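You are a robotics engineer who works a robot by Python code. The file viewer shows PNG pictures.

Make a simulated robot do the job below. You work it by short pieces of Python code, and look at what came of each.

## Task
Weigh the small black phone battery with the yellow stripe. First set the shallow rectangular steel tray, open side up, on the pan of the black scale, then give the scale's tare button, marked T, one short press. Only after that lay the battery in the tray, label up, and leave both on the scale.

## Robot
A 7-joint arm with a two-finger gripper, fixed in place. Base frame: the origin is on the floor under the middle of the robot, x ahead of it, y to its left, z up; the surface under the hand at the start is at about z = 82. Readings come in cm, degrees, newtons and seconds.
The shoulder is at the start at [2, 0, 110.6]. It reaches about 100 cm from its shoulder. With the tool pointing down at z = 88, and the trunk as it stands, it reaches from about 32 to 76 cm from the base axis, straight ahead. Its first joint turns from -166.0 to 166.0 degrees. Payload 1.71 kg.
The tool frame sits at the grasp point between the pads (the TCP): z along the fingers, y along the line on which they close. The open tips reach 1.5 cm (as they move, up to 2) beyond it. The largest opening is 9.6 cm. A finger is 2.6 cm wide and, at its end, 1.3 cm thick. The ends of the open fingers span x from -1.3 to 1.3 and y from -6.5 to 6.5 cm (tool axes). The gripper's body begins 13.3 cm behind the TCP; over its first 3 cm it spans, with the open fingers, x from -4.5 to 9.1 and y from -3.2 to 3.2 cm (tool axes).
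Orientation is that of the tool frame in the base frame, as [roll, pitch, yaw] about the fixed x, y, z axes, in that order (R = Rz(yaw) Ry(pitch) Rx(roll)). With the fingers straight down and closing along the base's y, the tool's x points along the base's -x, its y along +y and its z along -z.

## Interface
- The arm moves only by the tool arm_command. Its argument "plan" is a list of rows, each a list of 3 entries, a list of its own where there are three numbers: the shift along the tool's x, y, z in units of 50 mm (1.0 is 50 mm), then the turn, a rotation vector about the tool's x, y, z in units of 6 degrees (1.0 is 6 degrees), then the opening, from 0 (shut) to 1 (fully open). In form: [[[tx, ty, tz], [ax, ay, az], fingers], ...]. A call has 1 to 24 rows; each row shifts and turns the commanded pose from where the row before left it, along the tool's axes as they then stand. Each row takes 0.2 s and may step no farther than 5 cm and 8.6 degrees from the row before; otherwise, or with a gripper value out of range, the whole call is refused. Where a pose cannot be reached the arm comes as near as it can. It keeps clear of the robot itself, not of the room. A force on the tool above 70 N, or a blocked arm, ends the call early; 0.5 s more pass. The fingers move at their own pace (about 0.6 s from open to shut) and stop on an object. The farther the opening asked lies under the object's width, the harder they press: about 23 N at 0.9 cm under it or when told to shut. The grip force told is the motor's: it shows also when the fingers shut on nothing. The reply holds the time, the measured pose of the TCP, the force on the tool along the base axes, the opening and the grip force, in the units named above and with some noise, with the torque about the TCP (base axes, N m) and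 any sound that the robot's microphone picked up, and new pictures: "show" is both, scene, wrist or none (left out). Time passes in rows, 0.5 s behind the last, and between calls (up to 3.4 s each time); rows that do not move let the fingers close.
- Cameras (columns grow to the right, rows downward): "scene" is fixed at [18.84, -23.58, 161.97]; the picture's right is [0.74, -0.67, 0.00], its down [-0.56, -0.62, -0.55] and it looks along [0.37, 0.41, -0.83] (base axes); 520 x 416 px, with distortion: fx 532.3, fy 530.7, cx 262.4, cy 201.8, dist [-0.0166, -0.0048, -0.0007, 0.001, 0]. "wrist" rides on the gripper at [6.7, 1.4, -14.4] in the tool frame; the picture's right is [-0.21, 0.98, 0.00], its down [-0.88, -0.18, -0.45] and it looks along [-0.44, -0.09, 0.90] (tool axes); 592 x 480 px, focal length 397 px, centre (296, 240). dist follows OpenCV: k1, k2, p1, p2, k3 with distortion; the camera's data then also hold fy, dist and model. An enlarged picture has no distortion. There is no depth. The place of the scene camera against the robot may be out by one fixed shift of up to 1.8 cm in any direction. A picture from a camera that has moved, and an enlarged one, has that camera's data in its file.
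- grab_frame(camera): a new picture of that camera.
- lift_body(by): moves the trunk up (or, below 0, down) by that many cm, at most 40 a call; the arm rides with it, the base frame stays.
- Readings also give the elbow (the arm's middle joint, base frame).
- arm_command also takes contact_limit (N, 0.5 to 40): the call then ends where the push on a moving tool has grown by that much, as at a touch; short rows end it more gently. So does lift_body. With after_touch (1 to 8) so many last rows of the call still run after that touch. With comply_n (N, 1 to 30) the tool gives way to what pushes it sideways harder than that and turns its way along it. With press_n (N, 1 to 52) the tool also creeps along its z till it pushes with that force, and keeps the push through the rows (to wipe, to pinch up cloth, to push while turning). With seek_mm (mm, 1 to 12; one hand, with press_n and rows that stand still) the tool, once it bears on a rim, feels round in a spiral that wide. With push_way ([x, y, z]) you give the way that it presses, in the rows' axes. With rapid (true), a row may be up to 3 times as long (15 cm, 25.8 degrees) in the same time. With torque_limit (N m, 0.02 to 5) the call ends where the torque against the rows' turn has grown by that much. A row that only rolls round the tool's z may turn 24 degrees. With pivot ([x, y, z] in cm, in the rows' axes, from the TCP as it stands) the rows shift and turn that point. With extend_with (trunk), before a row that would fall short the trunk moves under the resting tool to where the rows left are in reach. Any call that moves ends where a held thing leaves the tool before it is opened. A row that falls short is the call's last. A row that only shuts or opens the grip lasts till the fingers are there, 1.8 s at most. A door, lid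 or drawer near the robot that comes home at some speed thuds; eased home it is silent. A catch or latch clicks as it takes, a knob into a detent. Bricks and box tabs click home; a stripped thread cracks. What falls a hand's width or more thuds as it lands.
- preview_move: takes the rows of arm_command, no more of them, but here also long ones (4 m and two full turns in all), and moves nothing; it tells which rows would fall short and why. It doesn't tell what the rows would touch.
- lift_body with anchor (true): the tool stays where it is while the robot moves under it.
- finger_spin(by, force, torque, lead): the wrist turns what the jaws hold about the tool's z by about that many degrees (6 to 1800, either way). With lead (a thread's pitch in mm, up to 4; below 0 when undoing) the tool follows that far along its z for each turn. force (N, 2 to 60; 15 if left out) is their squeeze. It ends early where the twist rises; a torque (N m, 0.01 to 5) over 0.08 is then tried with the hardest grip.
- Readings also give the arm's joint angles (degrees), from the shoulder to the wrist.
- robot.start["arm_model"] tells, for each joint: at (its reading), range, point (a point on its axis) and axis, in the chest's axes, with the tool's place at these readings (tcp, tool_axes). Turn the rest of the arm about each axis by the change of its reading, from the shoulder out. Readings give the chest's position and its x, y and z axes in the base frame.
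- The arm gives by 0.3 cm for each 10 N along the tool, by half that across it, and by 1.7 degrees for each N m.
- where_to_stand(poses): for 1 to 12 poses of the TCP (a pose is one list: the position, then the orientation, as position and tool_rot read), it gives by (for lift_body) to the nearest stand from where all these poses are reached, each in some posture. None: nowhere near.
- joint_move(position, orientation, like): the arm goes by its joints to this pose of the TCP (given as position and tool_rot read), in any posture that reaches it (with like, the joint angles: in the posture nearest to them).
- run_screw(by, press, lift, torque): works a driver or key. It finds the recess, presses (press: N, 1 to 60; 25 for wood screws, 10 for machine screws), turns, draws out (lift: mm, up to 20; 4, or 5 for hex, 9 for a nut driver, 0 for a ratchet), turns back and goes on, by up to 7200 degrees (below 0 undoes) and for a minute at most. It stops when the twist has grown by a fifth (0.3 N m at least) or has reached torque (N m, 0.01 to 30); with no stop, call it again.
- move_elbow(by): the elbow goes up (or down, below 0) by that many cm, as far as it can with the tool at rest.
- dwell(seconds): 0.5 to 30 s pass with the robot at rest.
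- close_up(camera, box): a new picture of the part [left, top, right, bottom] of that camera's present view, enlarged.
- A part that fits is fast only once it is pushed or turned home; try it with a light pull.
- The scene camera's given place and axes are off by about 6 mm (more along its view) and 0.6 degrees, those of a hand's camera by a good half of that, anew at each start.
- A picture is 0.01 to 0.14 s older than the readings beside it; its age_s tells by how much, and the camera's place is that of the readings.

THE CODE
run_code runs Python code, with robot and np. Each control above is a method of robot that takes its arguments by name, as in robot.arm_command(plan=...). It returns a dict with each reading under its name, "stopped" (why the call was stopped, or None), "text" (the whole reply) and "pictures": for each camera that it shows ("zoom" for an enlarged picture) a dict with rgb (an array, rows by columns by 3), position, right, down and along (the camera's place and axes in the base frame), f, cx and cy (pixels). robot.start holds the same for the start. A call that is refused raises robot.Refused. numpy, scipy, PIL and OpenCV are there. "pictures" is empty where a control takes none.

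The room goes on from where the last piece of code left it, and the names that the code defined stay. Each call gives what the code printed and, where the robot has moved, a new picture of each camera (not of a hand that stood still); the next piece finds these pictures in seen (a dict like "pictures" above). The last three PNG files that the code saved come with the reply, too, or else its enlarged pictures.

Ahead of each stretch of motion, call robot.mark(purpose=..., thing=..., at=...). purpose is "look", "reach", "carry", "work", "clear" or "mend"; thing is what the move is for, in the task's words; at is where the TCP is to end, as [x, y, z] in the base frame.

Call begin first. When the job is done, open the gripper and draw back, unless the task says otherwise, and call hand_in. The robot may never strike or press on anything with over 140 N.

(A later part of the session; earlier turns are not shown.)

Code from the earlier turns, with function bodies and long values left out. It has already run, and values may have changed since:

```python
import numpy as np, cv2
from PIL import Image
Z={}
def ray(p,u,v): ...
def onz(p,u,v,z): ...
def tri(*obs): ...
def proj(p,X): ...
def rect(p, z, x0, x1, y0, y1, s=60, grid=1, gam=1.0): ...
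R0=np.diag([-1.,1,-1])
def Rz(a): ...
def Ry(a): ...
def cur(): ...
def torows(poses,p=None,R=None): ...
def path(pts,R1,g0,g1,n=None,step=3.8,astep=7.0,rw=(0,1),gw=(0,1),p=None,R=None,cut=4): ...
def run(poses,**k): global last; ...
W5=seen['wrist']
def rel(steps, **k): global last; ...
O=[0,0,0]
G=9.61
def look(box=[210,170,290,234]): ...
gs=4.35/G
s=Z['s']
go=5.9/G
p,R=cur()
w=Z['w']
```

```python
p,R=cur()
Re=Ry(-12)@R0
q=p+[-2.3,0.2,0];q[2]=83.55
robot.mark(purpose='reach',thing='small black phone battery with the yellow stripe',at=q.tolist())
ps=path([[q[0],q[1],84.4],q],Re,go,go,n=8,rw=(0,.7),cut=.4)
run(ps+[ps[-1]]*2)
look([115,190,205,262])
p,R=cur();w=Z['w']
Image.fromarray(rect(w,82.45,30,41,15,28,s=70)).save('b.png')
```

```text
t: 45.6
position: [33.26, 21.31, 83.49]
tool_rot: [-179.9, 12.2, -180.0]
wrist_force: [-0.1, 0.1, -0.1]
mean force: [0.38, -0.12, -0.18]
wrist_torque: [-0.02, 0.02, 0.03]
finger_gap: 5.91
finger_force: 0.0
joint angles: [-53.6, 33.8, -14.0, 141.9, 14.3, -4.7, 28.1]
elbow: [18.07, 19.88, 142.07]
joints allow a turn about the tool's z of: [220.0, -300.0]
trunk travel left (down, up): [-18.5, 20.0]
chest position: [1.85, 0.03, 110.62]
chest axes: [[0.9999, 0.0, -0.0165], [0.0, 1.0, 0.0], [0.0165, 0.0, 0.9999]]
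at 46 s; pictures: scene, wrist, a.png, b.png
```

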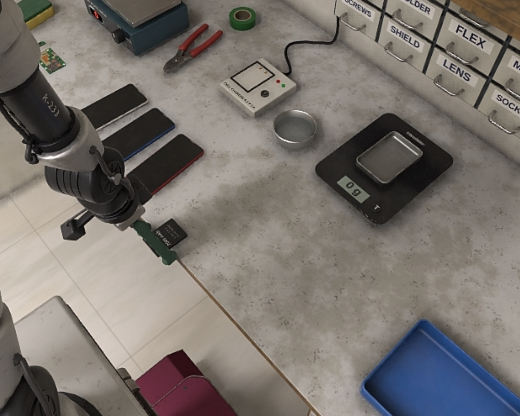

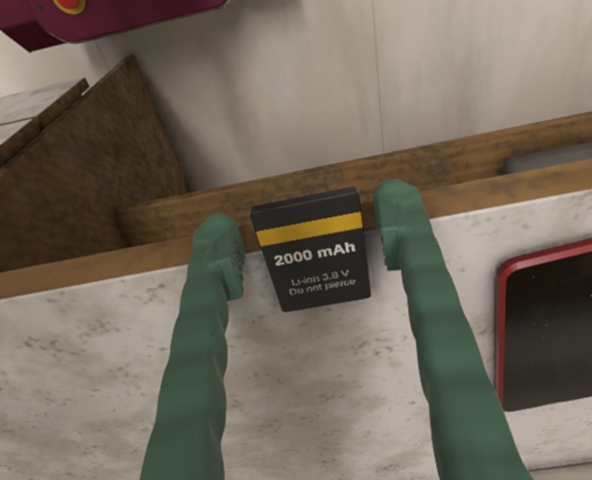

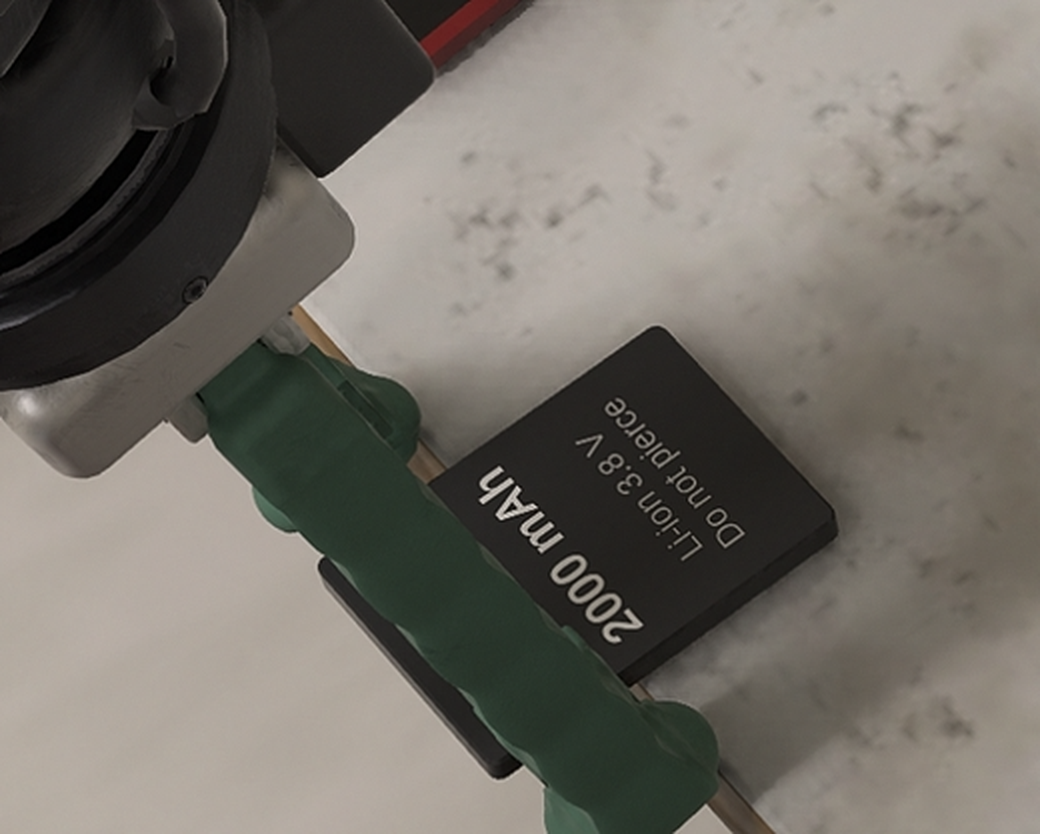

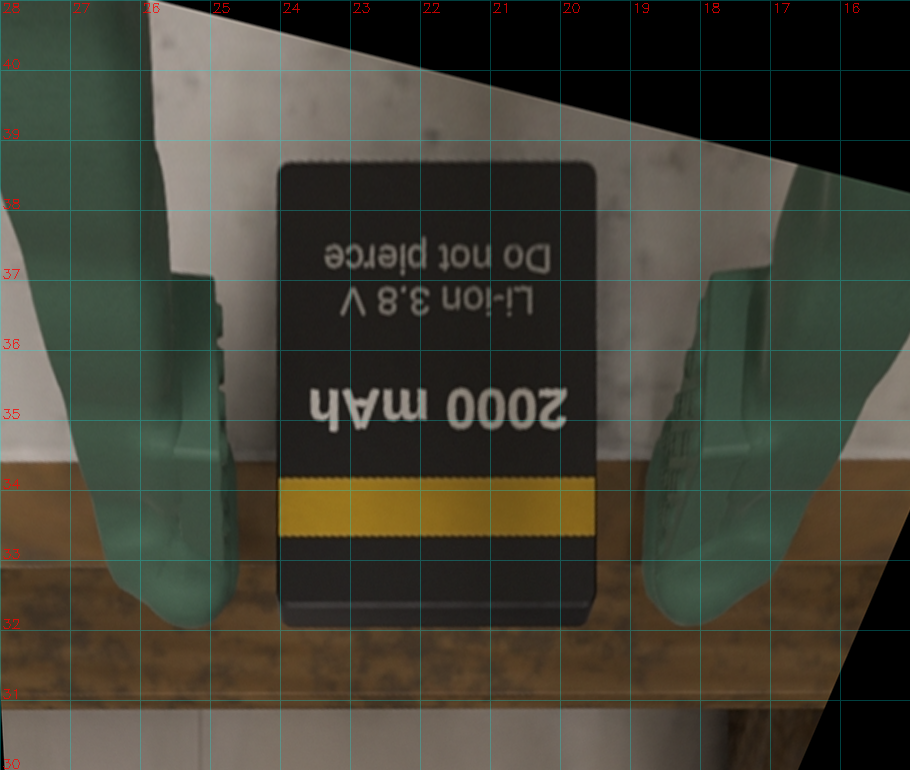

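```python
rel([(O,5.3/G),(O,4.9/G),(O,4.57/G),(O,4.25/G),(O,4.25/G)])
look([115,195,205,267])
p,R=cur();w=Z['w']
Image.fromarray(rect(w,82.45,30,41,15,28,s=70)).save('b.png')
```

```text
{'position': [33.23, 21.3, 83.49], 'tool_rot': [-179.9, 11.9, -179.9], 'wrist_force': [-3.2, -0.3, 2.3], 'mean force': [-1.49, -0.04, 0.71], 'wrist_torque': [-0.03, 0.0, -0.02], 'finger_gap': 4.61, 'finger_force': 7.7, 'stopped': None, 'heard': None}
at 47 s; pictures: scene, wrist, a.png, b.png
```

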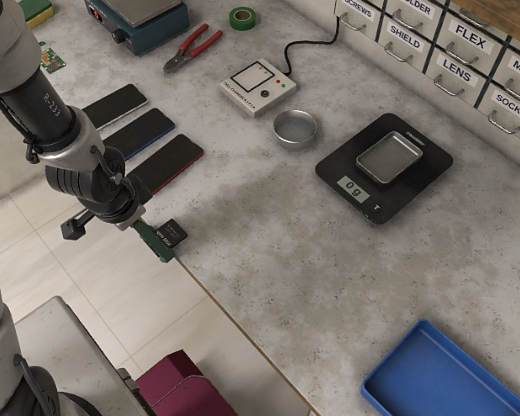

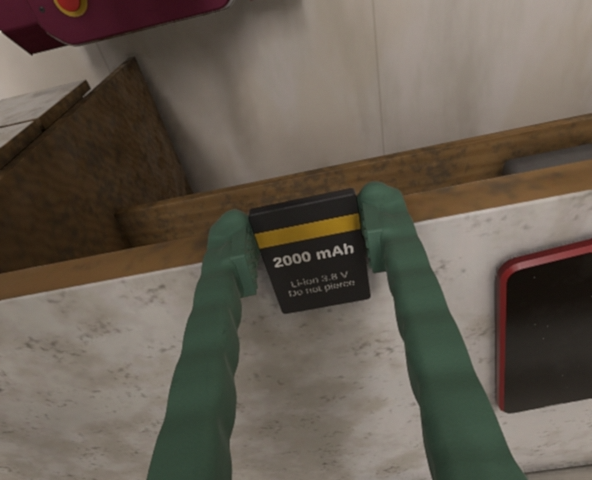

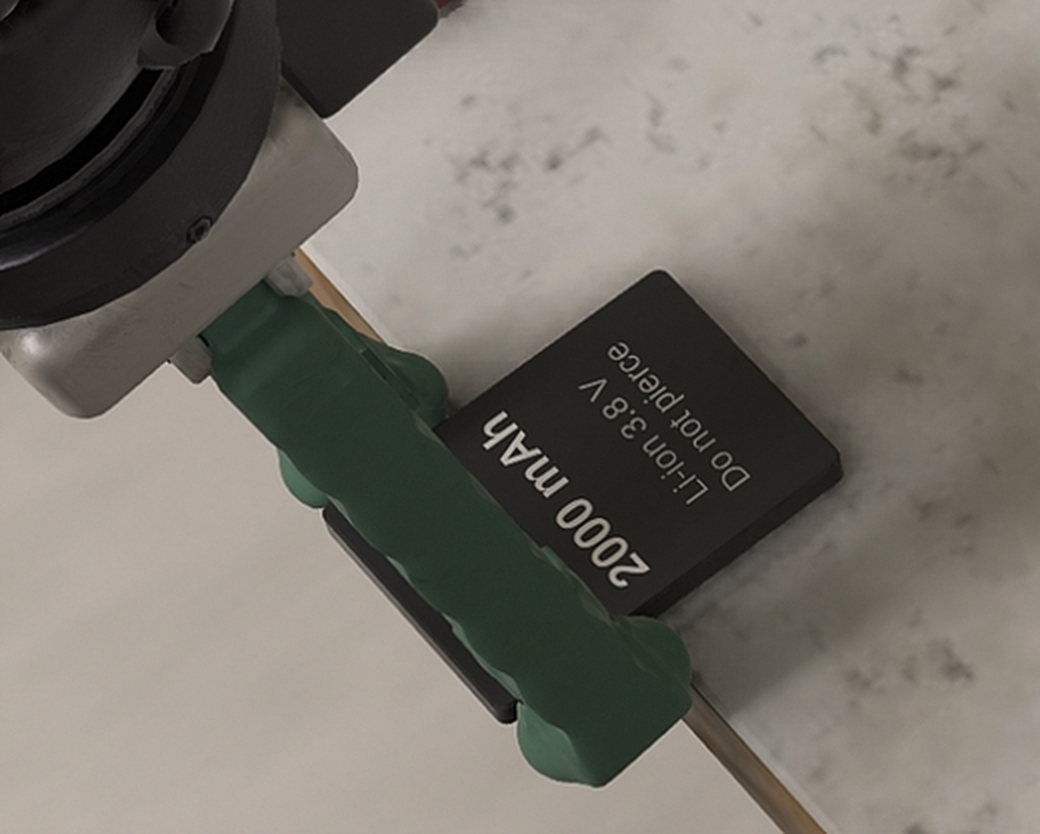

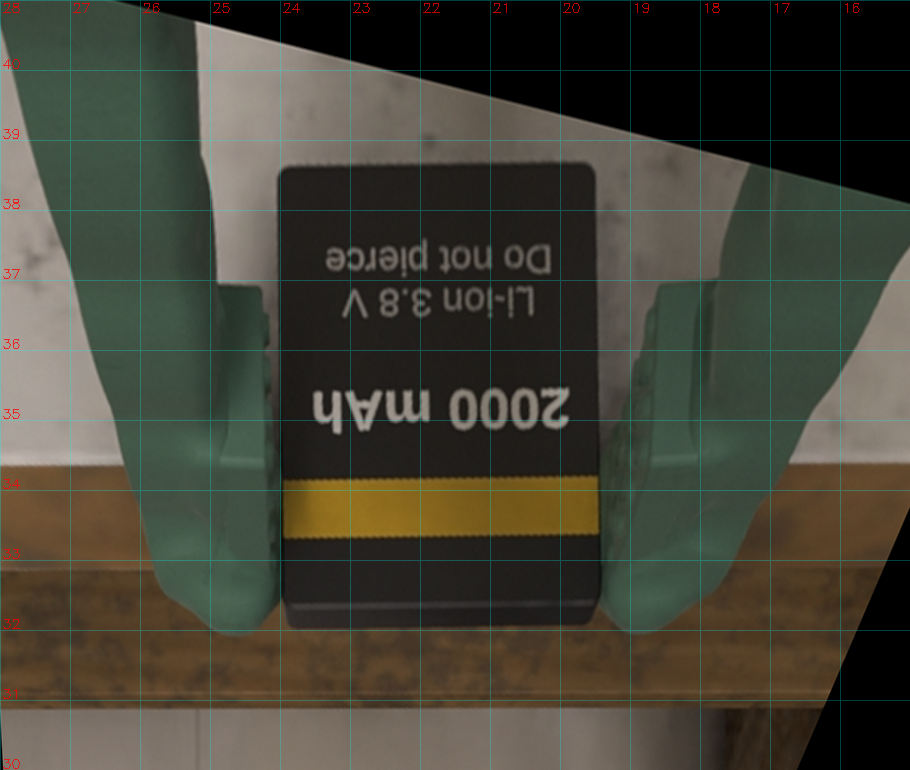

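```python
gb=3.9/G
Pgrip,Rgrip=cur();Wgrip=Z['w']
robot.mark(purpose='carry',thing='small black phone battery with the yellow stripe',at=[75.3,3.8,86.0])
rel([(O,gb),([0,0,.4],gb),([0,0,.6],gb),([.7,-.2,.6],gb),([1.6,-.5,.4],gb),([1.6,-.6,.2],gb),([.8,-.3,.1],gb)])
look([135,175,235,255])
p,R=cur()
Rf=Ry(-2)@Rz(89.4)@Re
ps=path([[55,8,90],[70,3.8,89.3],[75.3,3.8,88.6]],Rf,gb,gb,n=20)+[(np.array([75.3,3.8,86]),Rf,gb)]
print(robot.preview_move(plan=torows(ps))['text'])
Z['st']=robot.close_up(camera='scene',box=[345,122,435,194])['pictures']['zoom']
Image.fromarray(np.hstack([rect(Z['st'],85.35,68,84,0,12,s=50),rect(W5,85.35,68,84,0,12,s=50)])).save('c.png')
```

```text
{'position': [37.79, 19.5, 85.68], 'tool_rot': [180.0, 12.2, -179.9], 'wrist_force': [0.2, 0.1, -0.9], 'mean force': None, 'wrist_torque': [0.0, -0.02, 0.0], 'finger_gap': 4.61, 'finger_force': 13.0, 'stopped': None, 'heard': None}
every row is in reach
at 50 s; pictures: scene, wrist, a.png, b.png, c.png
```

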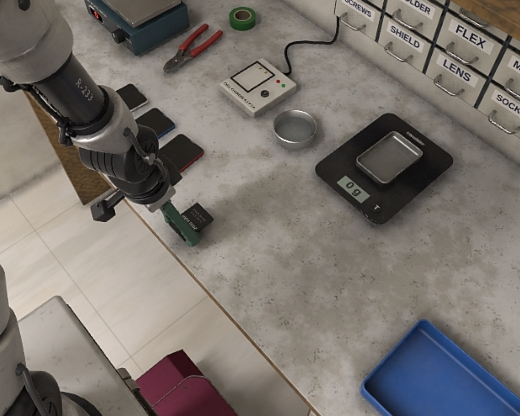

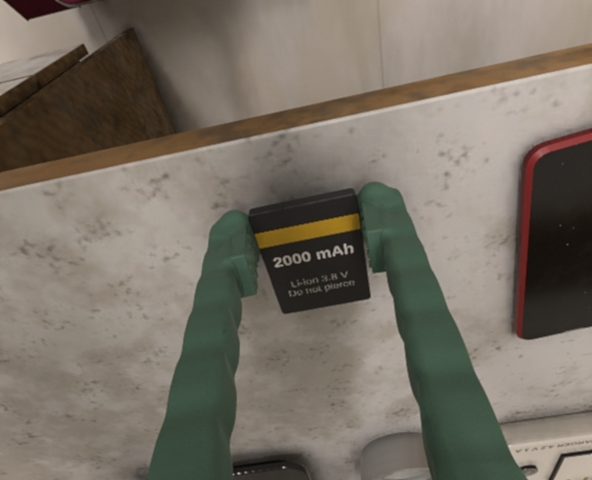

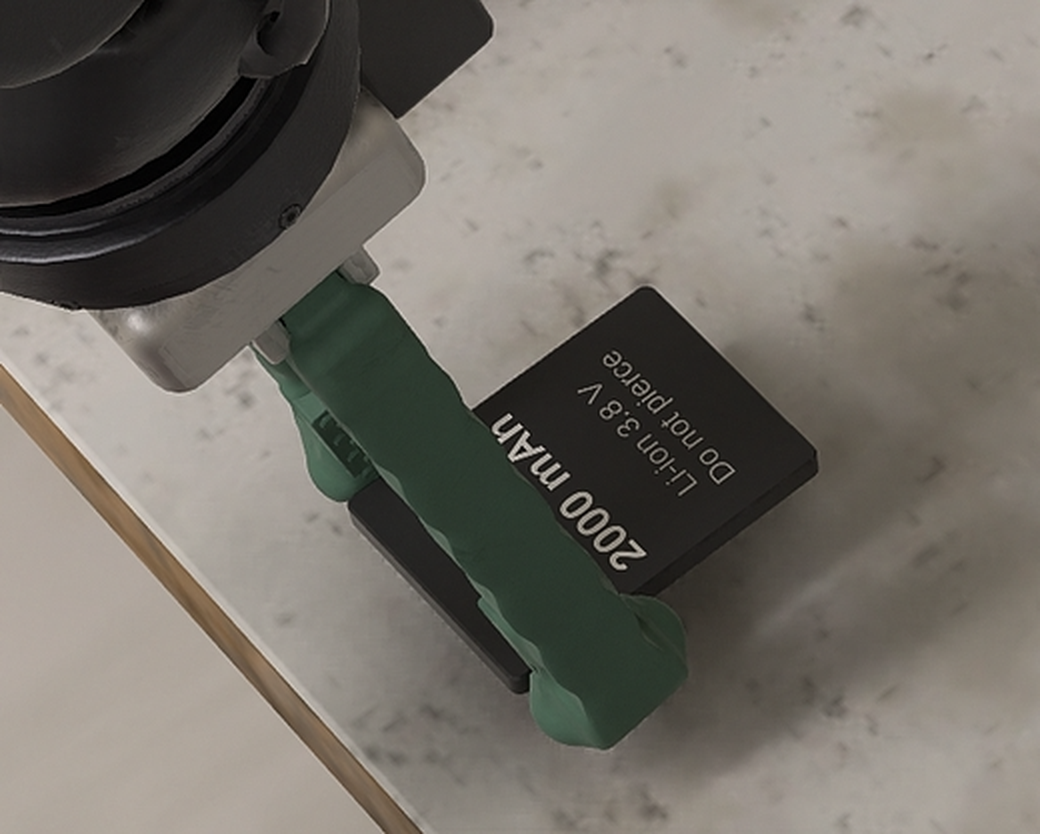

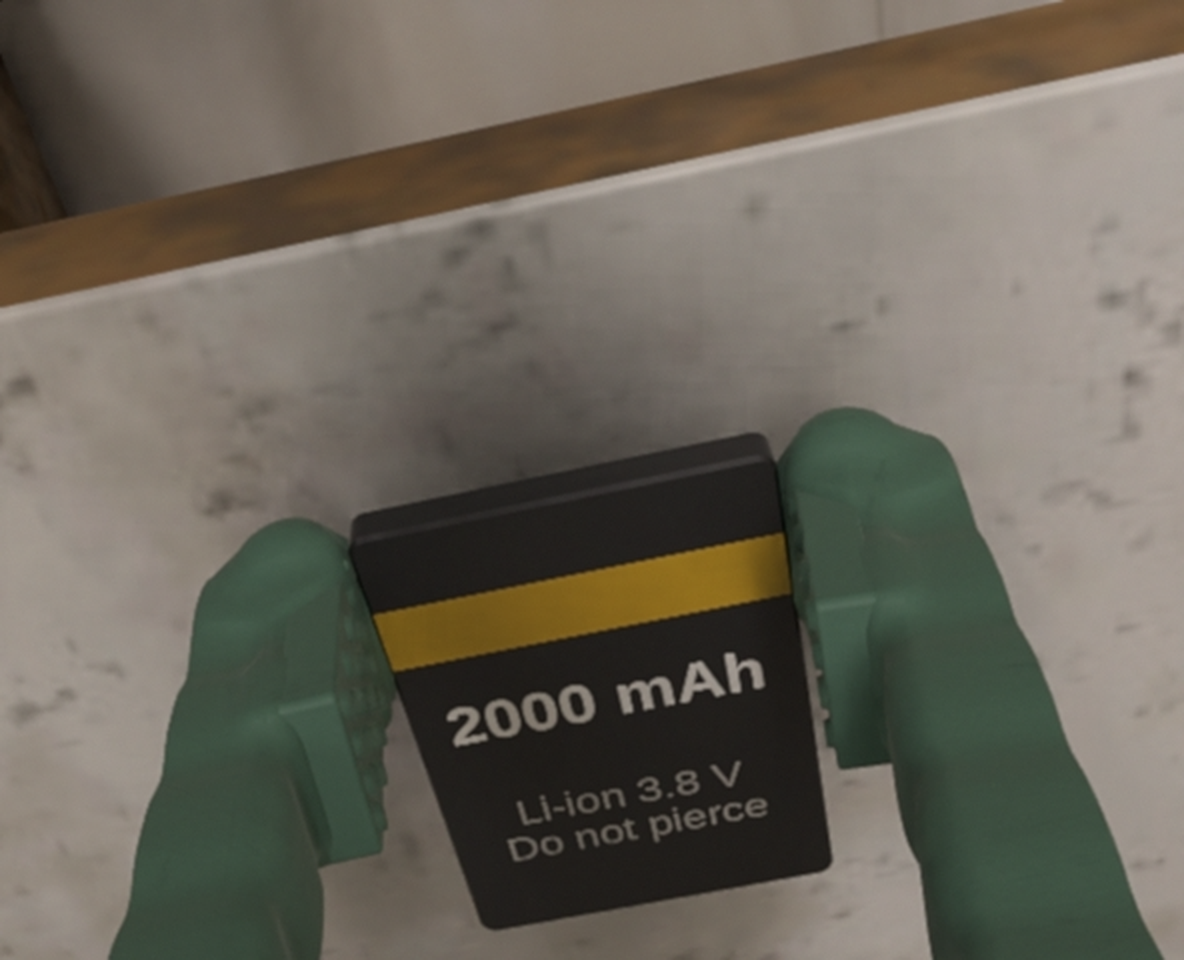

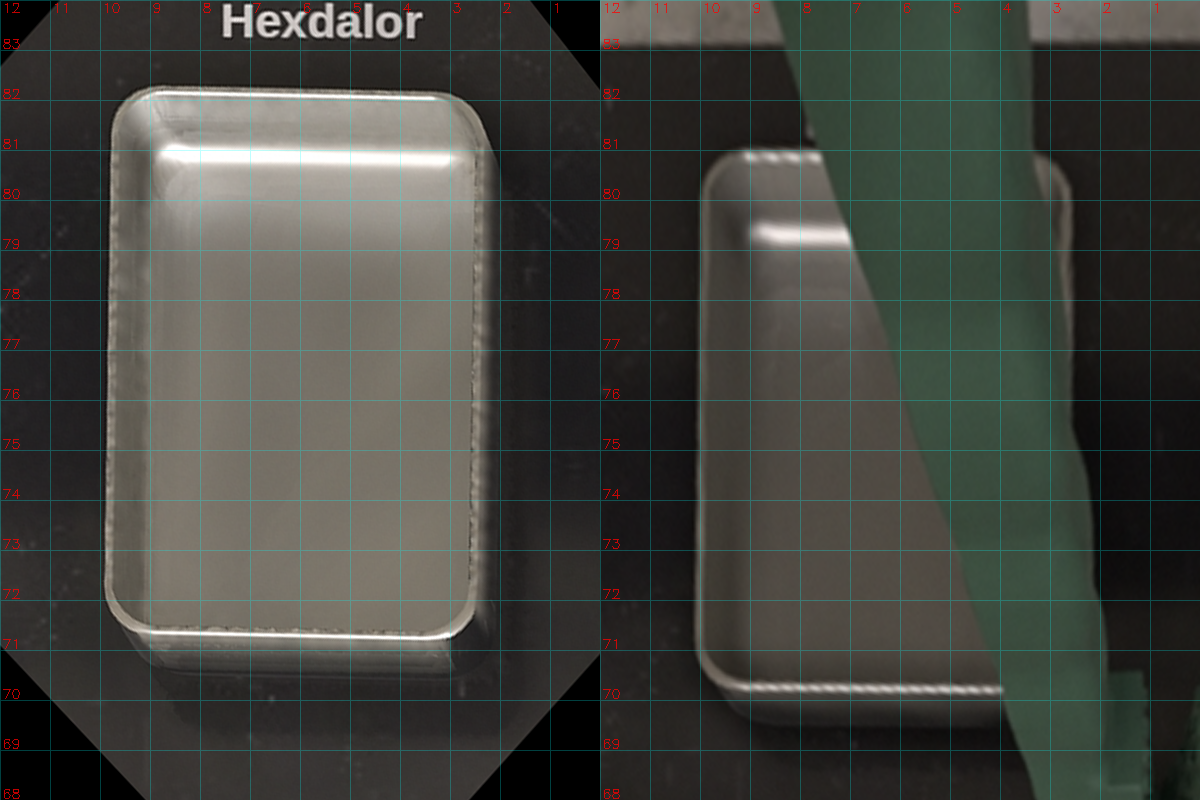

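```python
Rf=Ry(-2)@Rz(88.8)@Re
robot.mark(purpose='carry',thing='small black phone battery with the yellow stripe',at=[75.45,3.82,86.1])
ps=path([[58,8,89.0],[75.45,3.82,88.9],[75.45,3.82,88.2]],Rf,gb,gb,n=20,rw=(0,.93))
run(ps)
look([345,112,445,192])
p,R=cur();w=Z['w']
zb=p[2]-(Pgrip[2]-82.45)
Image.fromarray(np.hstack([rect(w,85.35,69,82,1,11,s=60),rect(w,zb,69,82,1,11,s=60)])).save('c.png')
```

```text
t: 53.9
position: [75.47, 4.05, 88.33]
tool_rot: [-178.1, 11.8, -90.8]
wrist_force: [0.4, 0.2, -0.2]
wrist_torque: [-0.01, -0.02, 0.05]
finger_gap: 4.61
finger_force: 12.8
joint angles: [13.7, 68.1, 35.5, 48.8, -22.9, 65.7, -79.6]
elbow: [40.1, -6.79, 122.73]
joints allow a turn about the tool's z of: [270.0, -100.0]
trunk travel left (down, up): [-18.5, 20.0]
chest position: [1.88, 0.03, 110.62]
chest axes: [[0.9999, 0.0, -0.0169], [0.0, 1.0, 0.0], [0.0169, 0.0, 0.9999]]
at 54 s; pictures: scene, wrist, a.png, b.png, c.png
```

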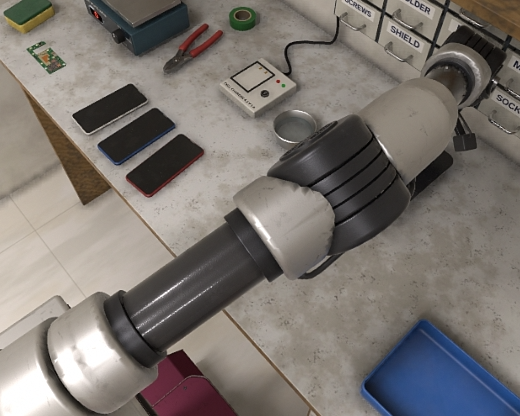

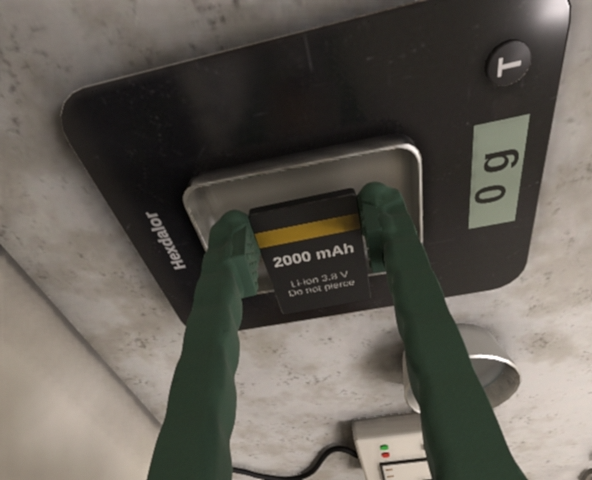

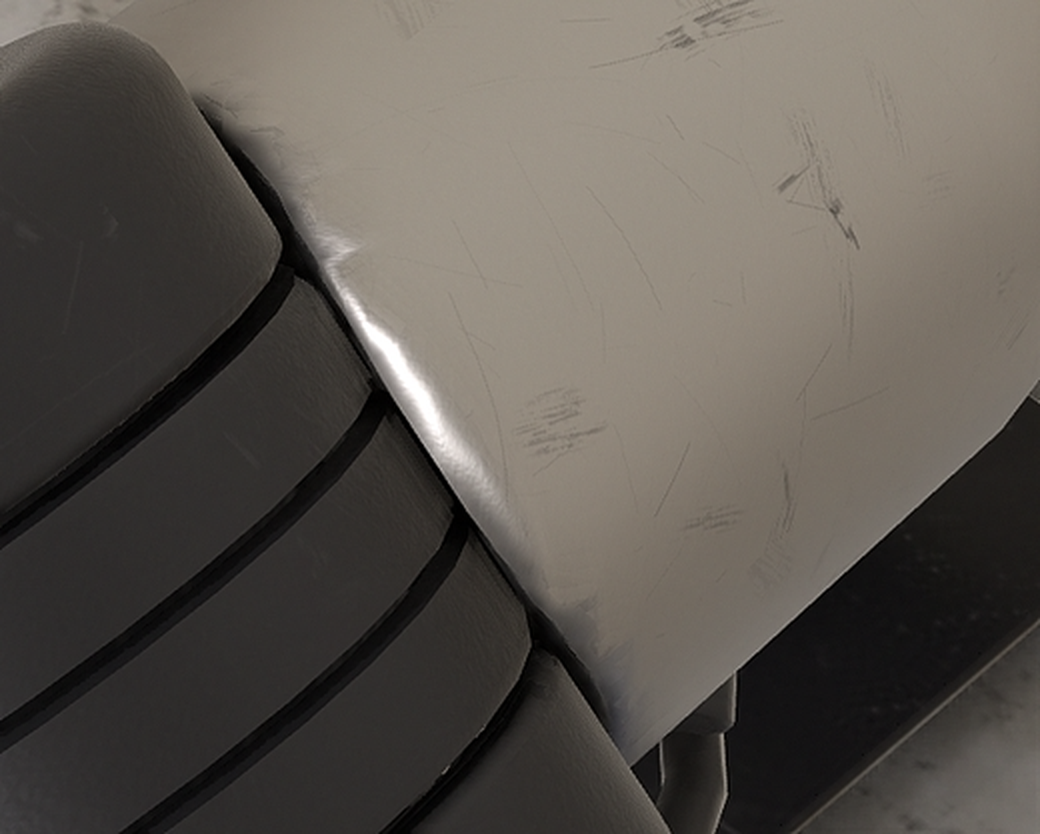

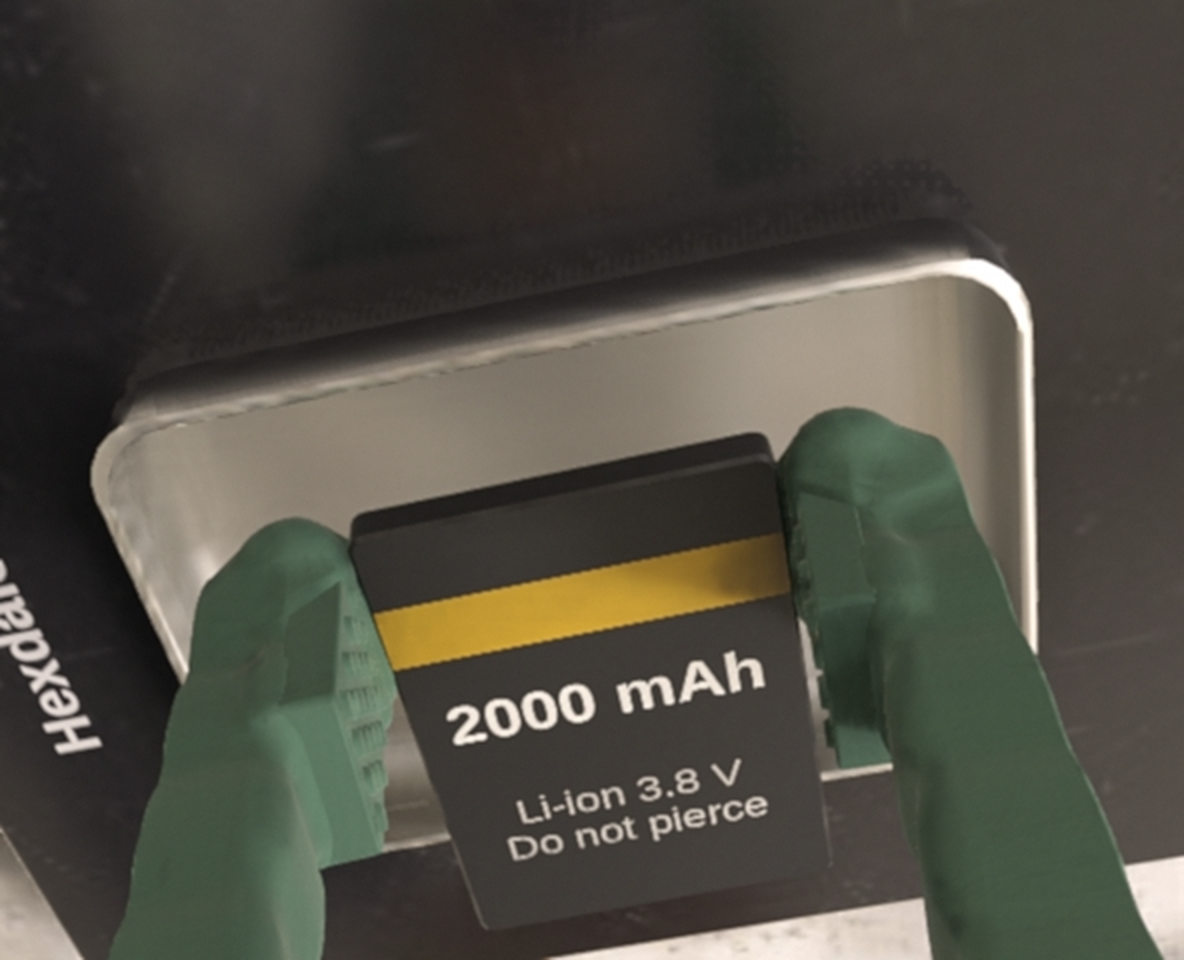

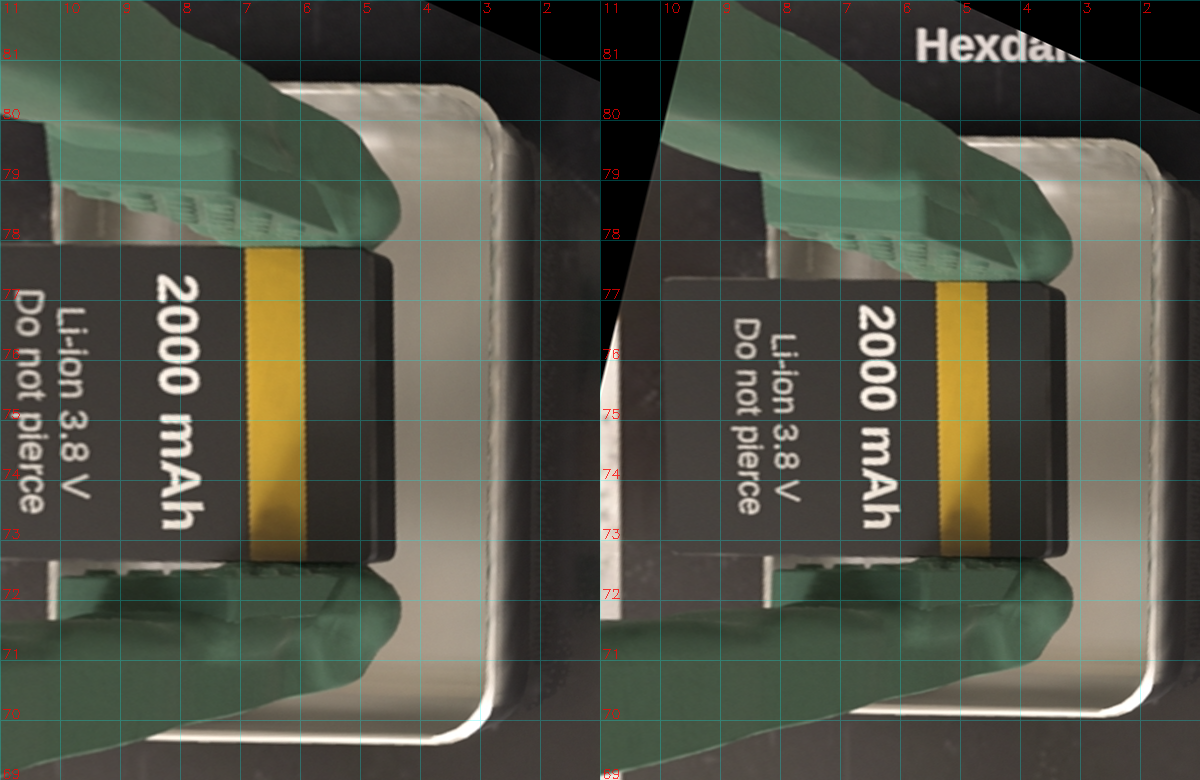

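```python
robot.mark(purpose='carry',thing='small black phone battery with the yellow stripe',at=[75.5,3.75,86.1])
rel([([.03,-.2,-.25],gb),([.02,-.1,-.3],gb),([0,0,-.3],gb),([0,0,-.25],gb)],contact_limit=2)
def look2():
    global w,p,R
    p,R=cur();w=robot.close_up(camera='wrist',box=[150,110,450,350])['pictures']['zoom']
    zb=p[2]-(Pgrip[2]-82.45)
    Image.fromarray(np.hstack([rect(w,85.45,69,82,1,11,s=60,gam=.7),rect(w,zb,69,82,1,11,s=60,gam=.7)])).save('c.png')
look2()
```

```text
{'position': [75.35, 3.76, 87.28], 'tool_rot': [-178.1, 11.9, -90.9], 'wrist_force': [0.6, -0.6, -0.4], 'mean force': None, 'wrist_torque': [0.01, 0.0, 0.01], 'finger_gap': 4.61, 'finger_force': 12.9, 'stopped': None, 'heard': None}
at 55 s; pictures: scene, wrist, c.png
```

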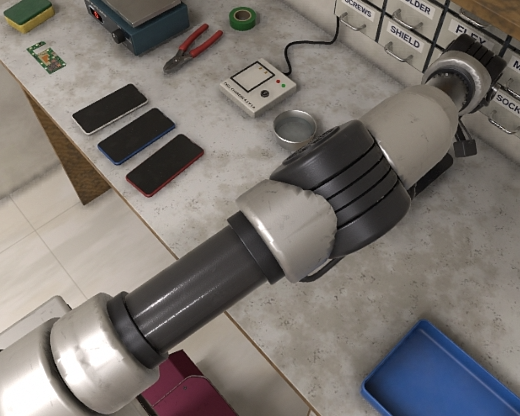

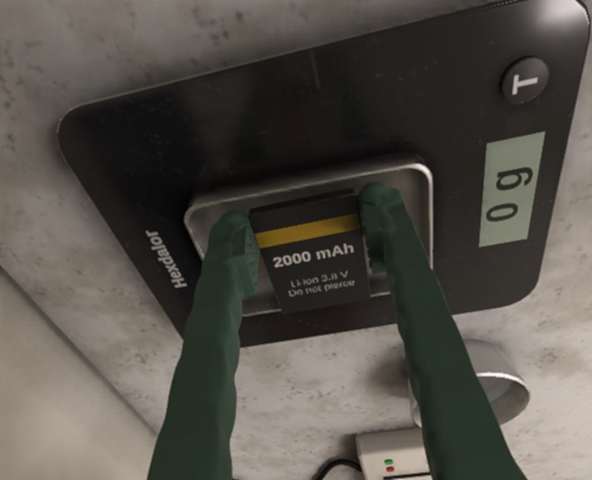

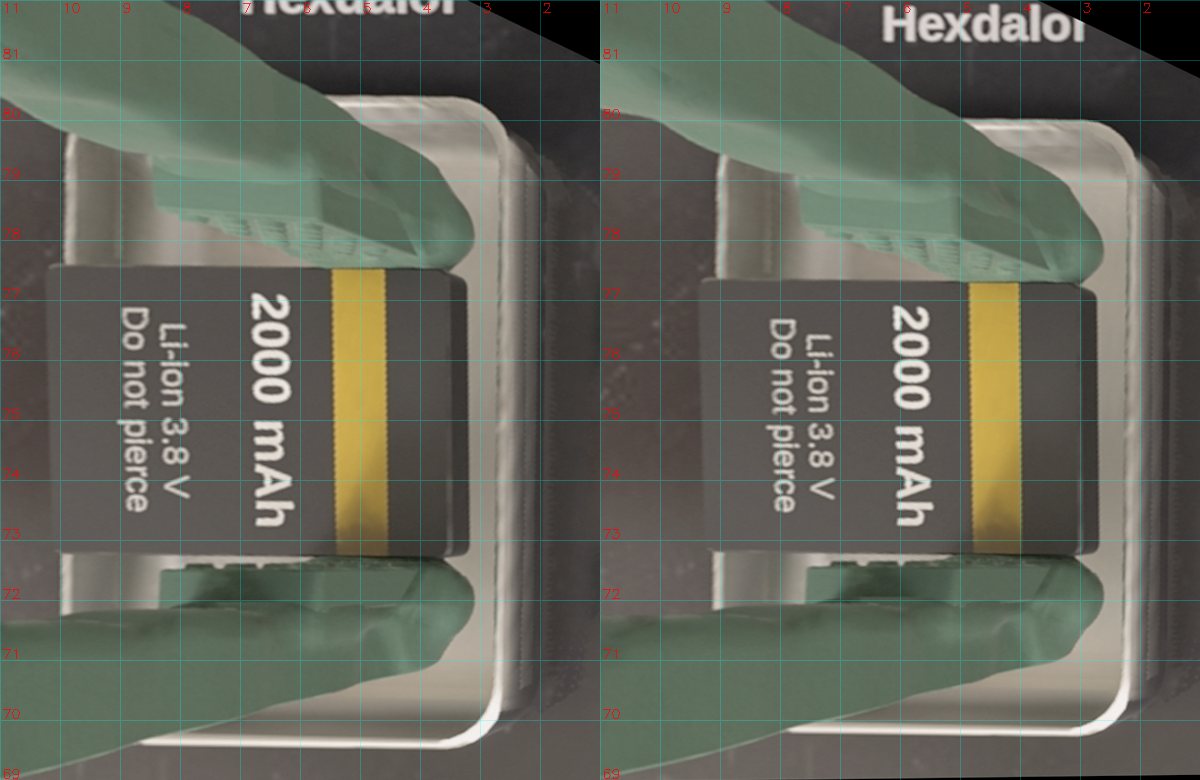

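```python
rel([([0,.07,-.25],gb),([0,.05,-.25],gb),([0,0,-.2],gb)]+[([0,0,-.15],gb)]*7,contact_limit=2)
look2()
```

```text
{'position': [75.46, 3.75, 86.33], 'tool_rot': [-178.1, 11.9, -90.9], 'wrist_force': [0.4, -0.1, 0.7], 'mean force': None, 'wrist_torque': [-0.03, 0.04, 0.0], 'finger_gap': 4.61, 'finger_force': 12.8, 'stopped': "stopped in row 6: the force on the tool changed by as much as was asked; the commanded pose now lies on the row's line, as far along as the tool got", 'heard': None}
at 57 s; pictures: scene, wrist, c.png
```

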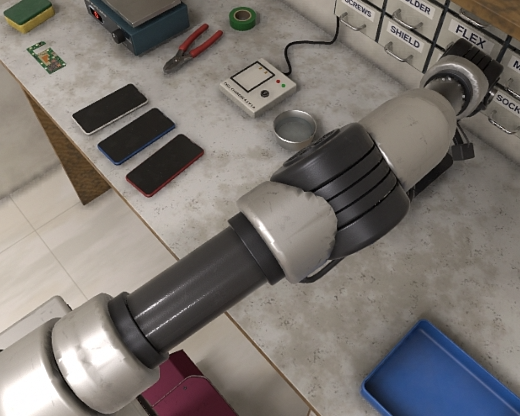

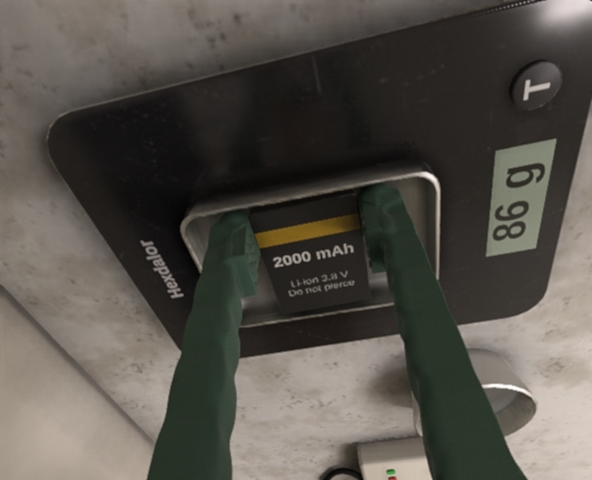

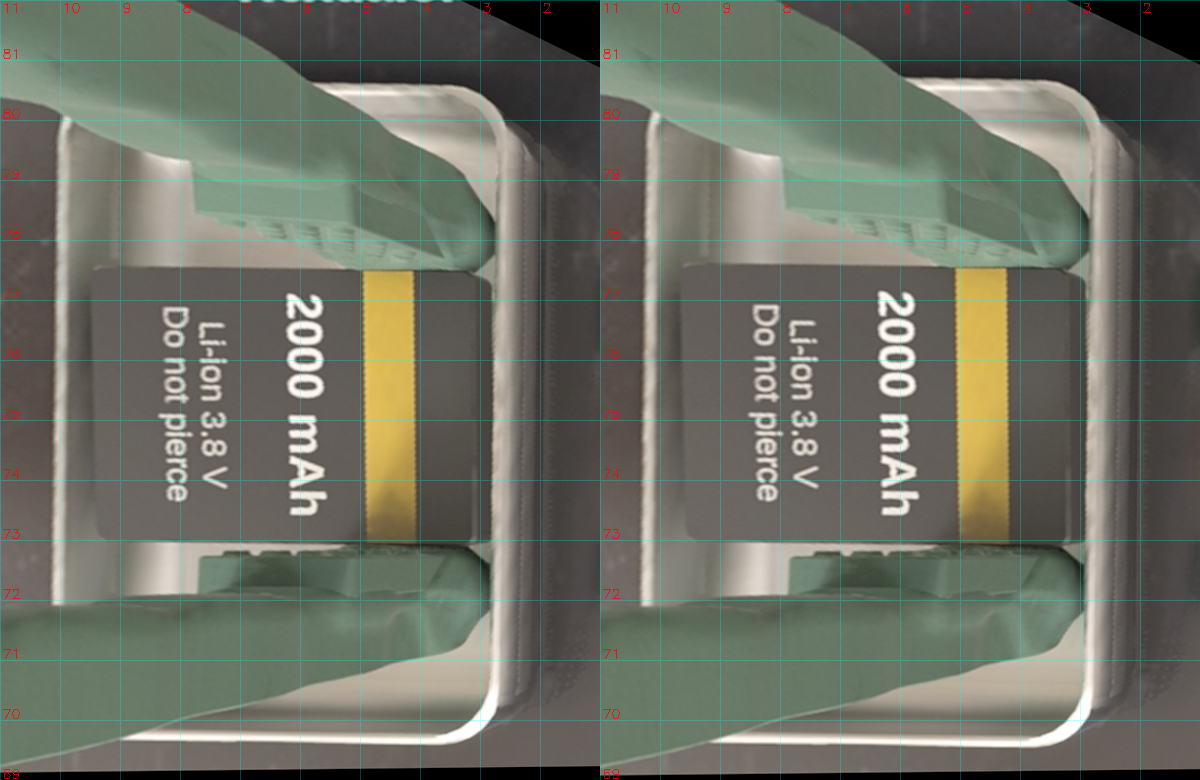

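```python
robot.mark(purpose='clear',thing='small black phone battery with the yellow stripe',at=[62,3,94])
gr=5.3/G
rel([([0,0,.06],4.25/G),(O,4.6/G),(O,4.95/G),(O,gr),(O,gr),(O,gr)])
look2()
```

```text
{'position': [75.44, 3.8, 86.24], 'tool_rot': [-178.4, 12.3, -90.8], 'wrist_force': [-0.3, -0.3, 0.2], 'mean force': [-0.28, -0.01, -0.08], 'wrist_torque': [-0.03, -0.03, 0.01], 'finger_gap': 5.32, 'finger_force': 0.0, 'stopped': None, 'heard': None}
at 58 s; pictures: scene, wrist, c.png
```

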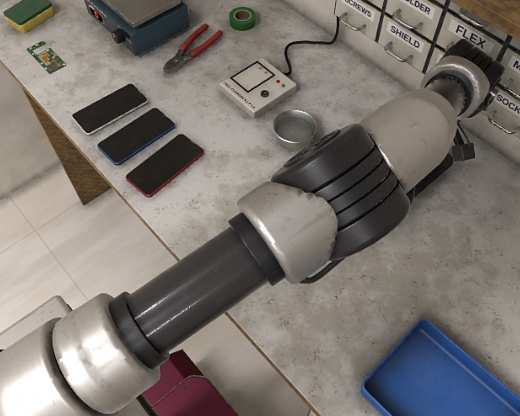

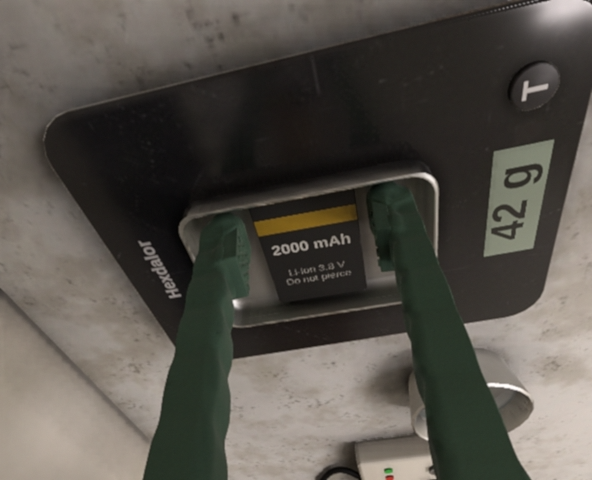

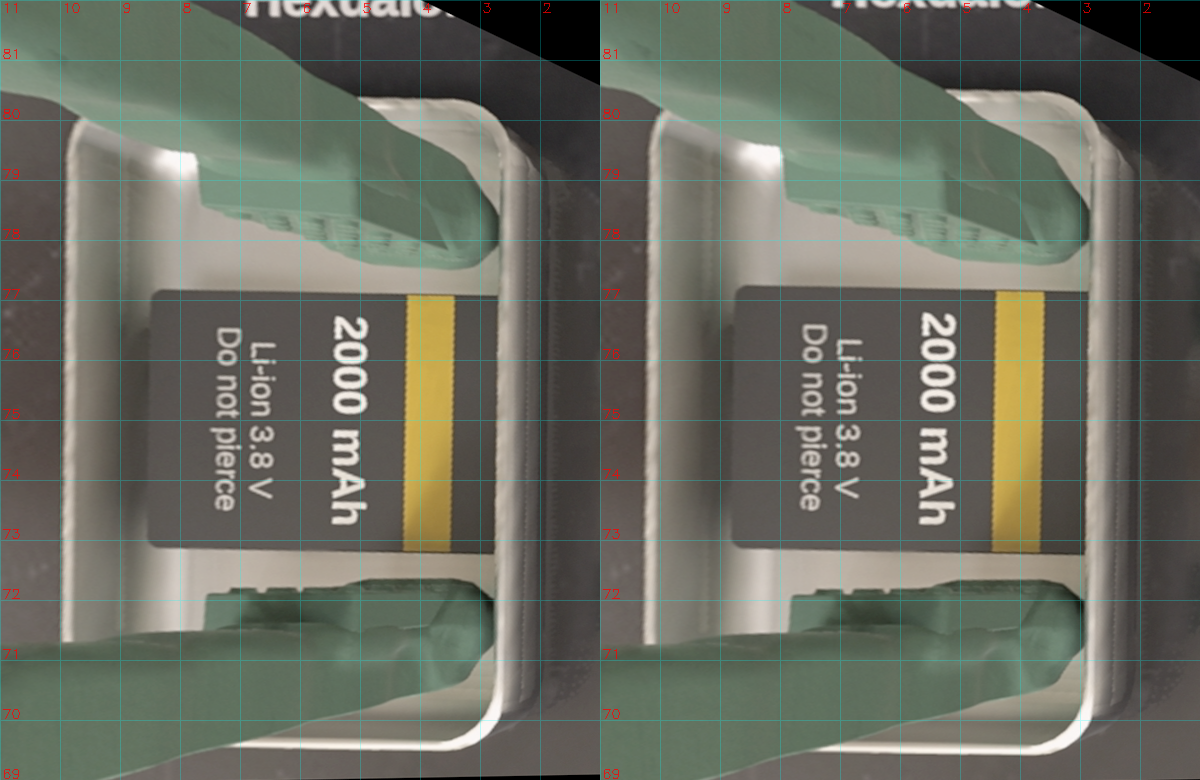

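```python
p,R=cur()
robot.mark(purpose='clear',thing='small black phone battery with the yellow stripe',at=[58,12,97])
ps=[(p+[0,.03,.5],R,gr),(p+[0,.06,1.2],R,gr),(p+[-.1,.1,1.9],R,gr),(p+[-.8,.3,2.5],R,gr)]
a=ps[-1][0];b=np.array([58,12,97.]);v=np.array([1.6,2.6,3.4,3.5,3.5,3.0,1.8,.6]);s=np.cumsum(v)/v.sum()
ps+=[(a+(b-a)*t,R,min(1,gr+(1-gr)*t*1.3)) for t in s]
run(ps)
Z['f']=robot.close_up(camera='scene',box=[305,100,465,230])['pictures']['zoom']
Z['fw']=robot.close_up(camera='wrist',box=[0,30,300,270])['pictures']['zoom']
```

```text
t: 61.0
position: [58.13, 12.12, 96.82]
tool_rot: [-178.1, 11.7, -90.7]
wrist_force: [0.0, 0.1, 0.0]
wrist_torque: [0.02, 0.0, 0.0]
finger_gap: 9.42
finger_force: 0.1
joint angles: [19.1, 39.2, 39.1, 97.3, -17.6, 46.1, -65.3]
elbow: [29.1, -6.77, 140.17]
joints allow a turn about the tool's z of: [290.0, -140.0]
trunk travel left (down, up): [-18.5, 20.0]
chest position: [1.87, 0.02, 110.62]
chest axes: [[0.9999, 0.0, -0.0167], [0.0, 1.0, 0.0], [0.0167, 0.0, 0.9999]]
at 61 s; pictures: scene, wrist, 129_zoom.png, 130_zoom.png
```

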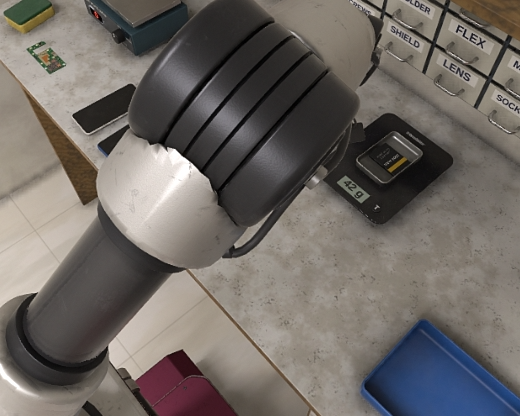

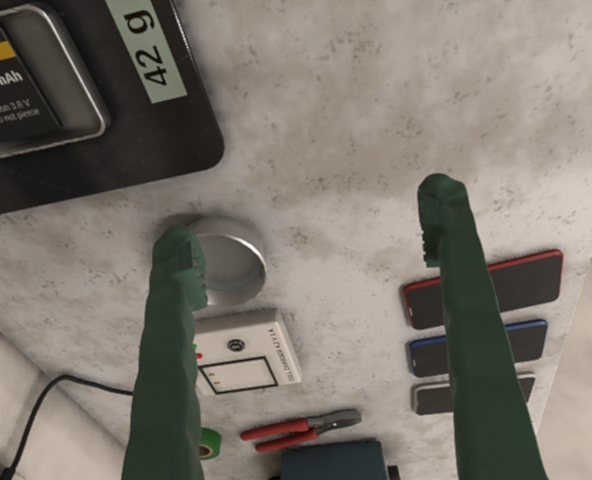

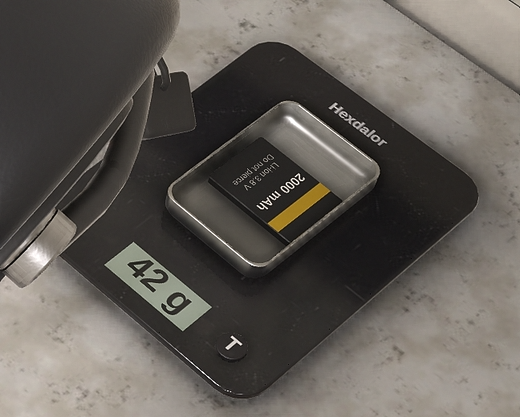

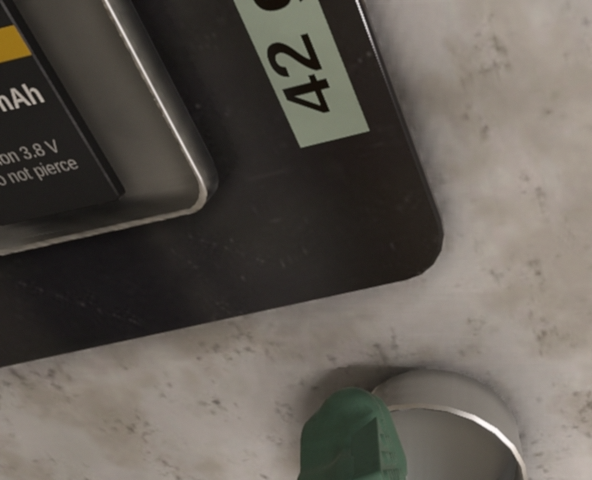

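Request:
hand_in()

```text
Handed in.
```

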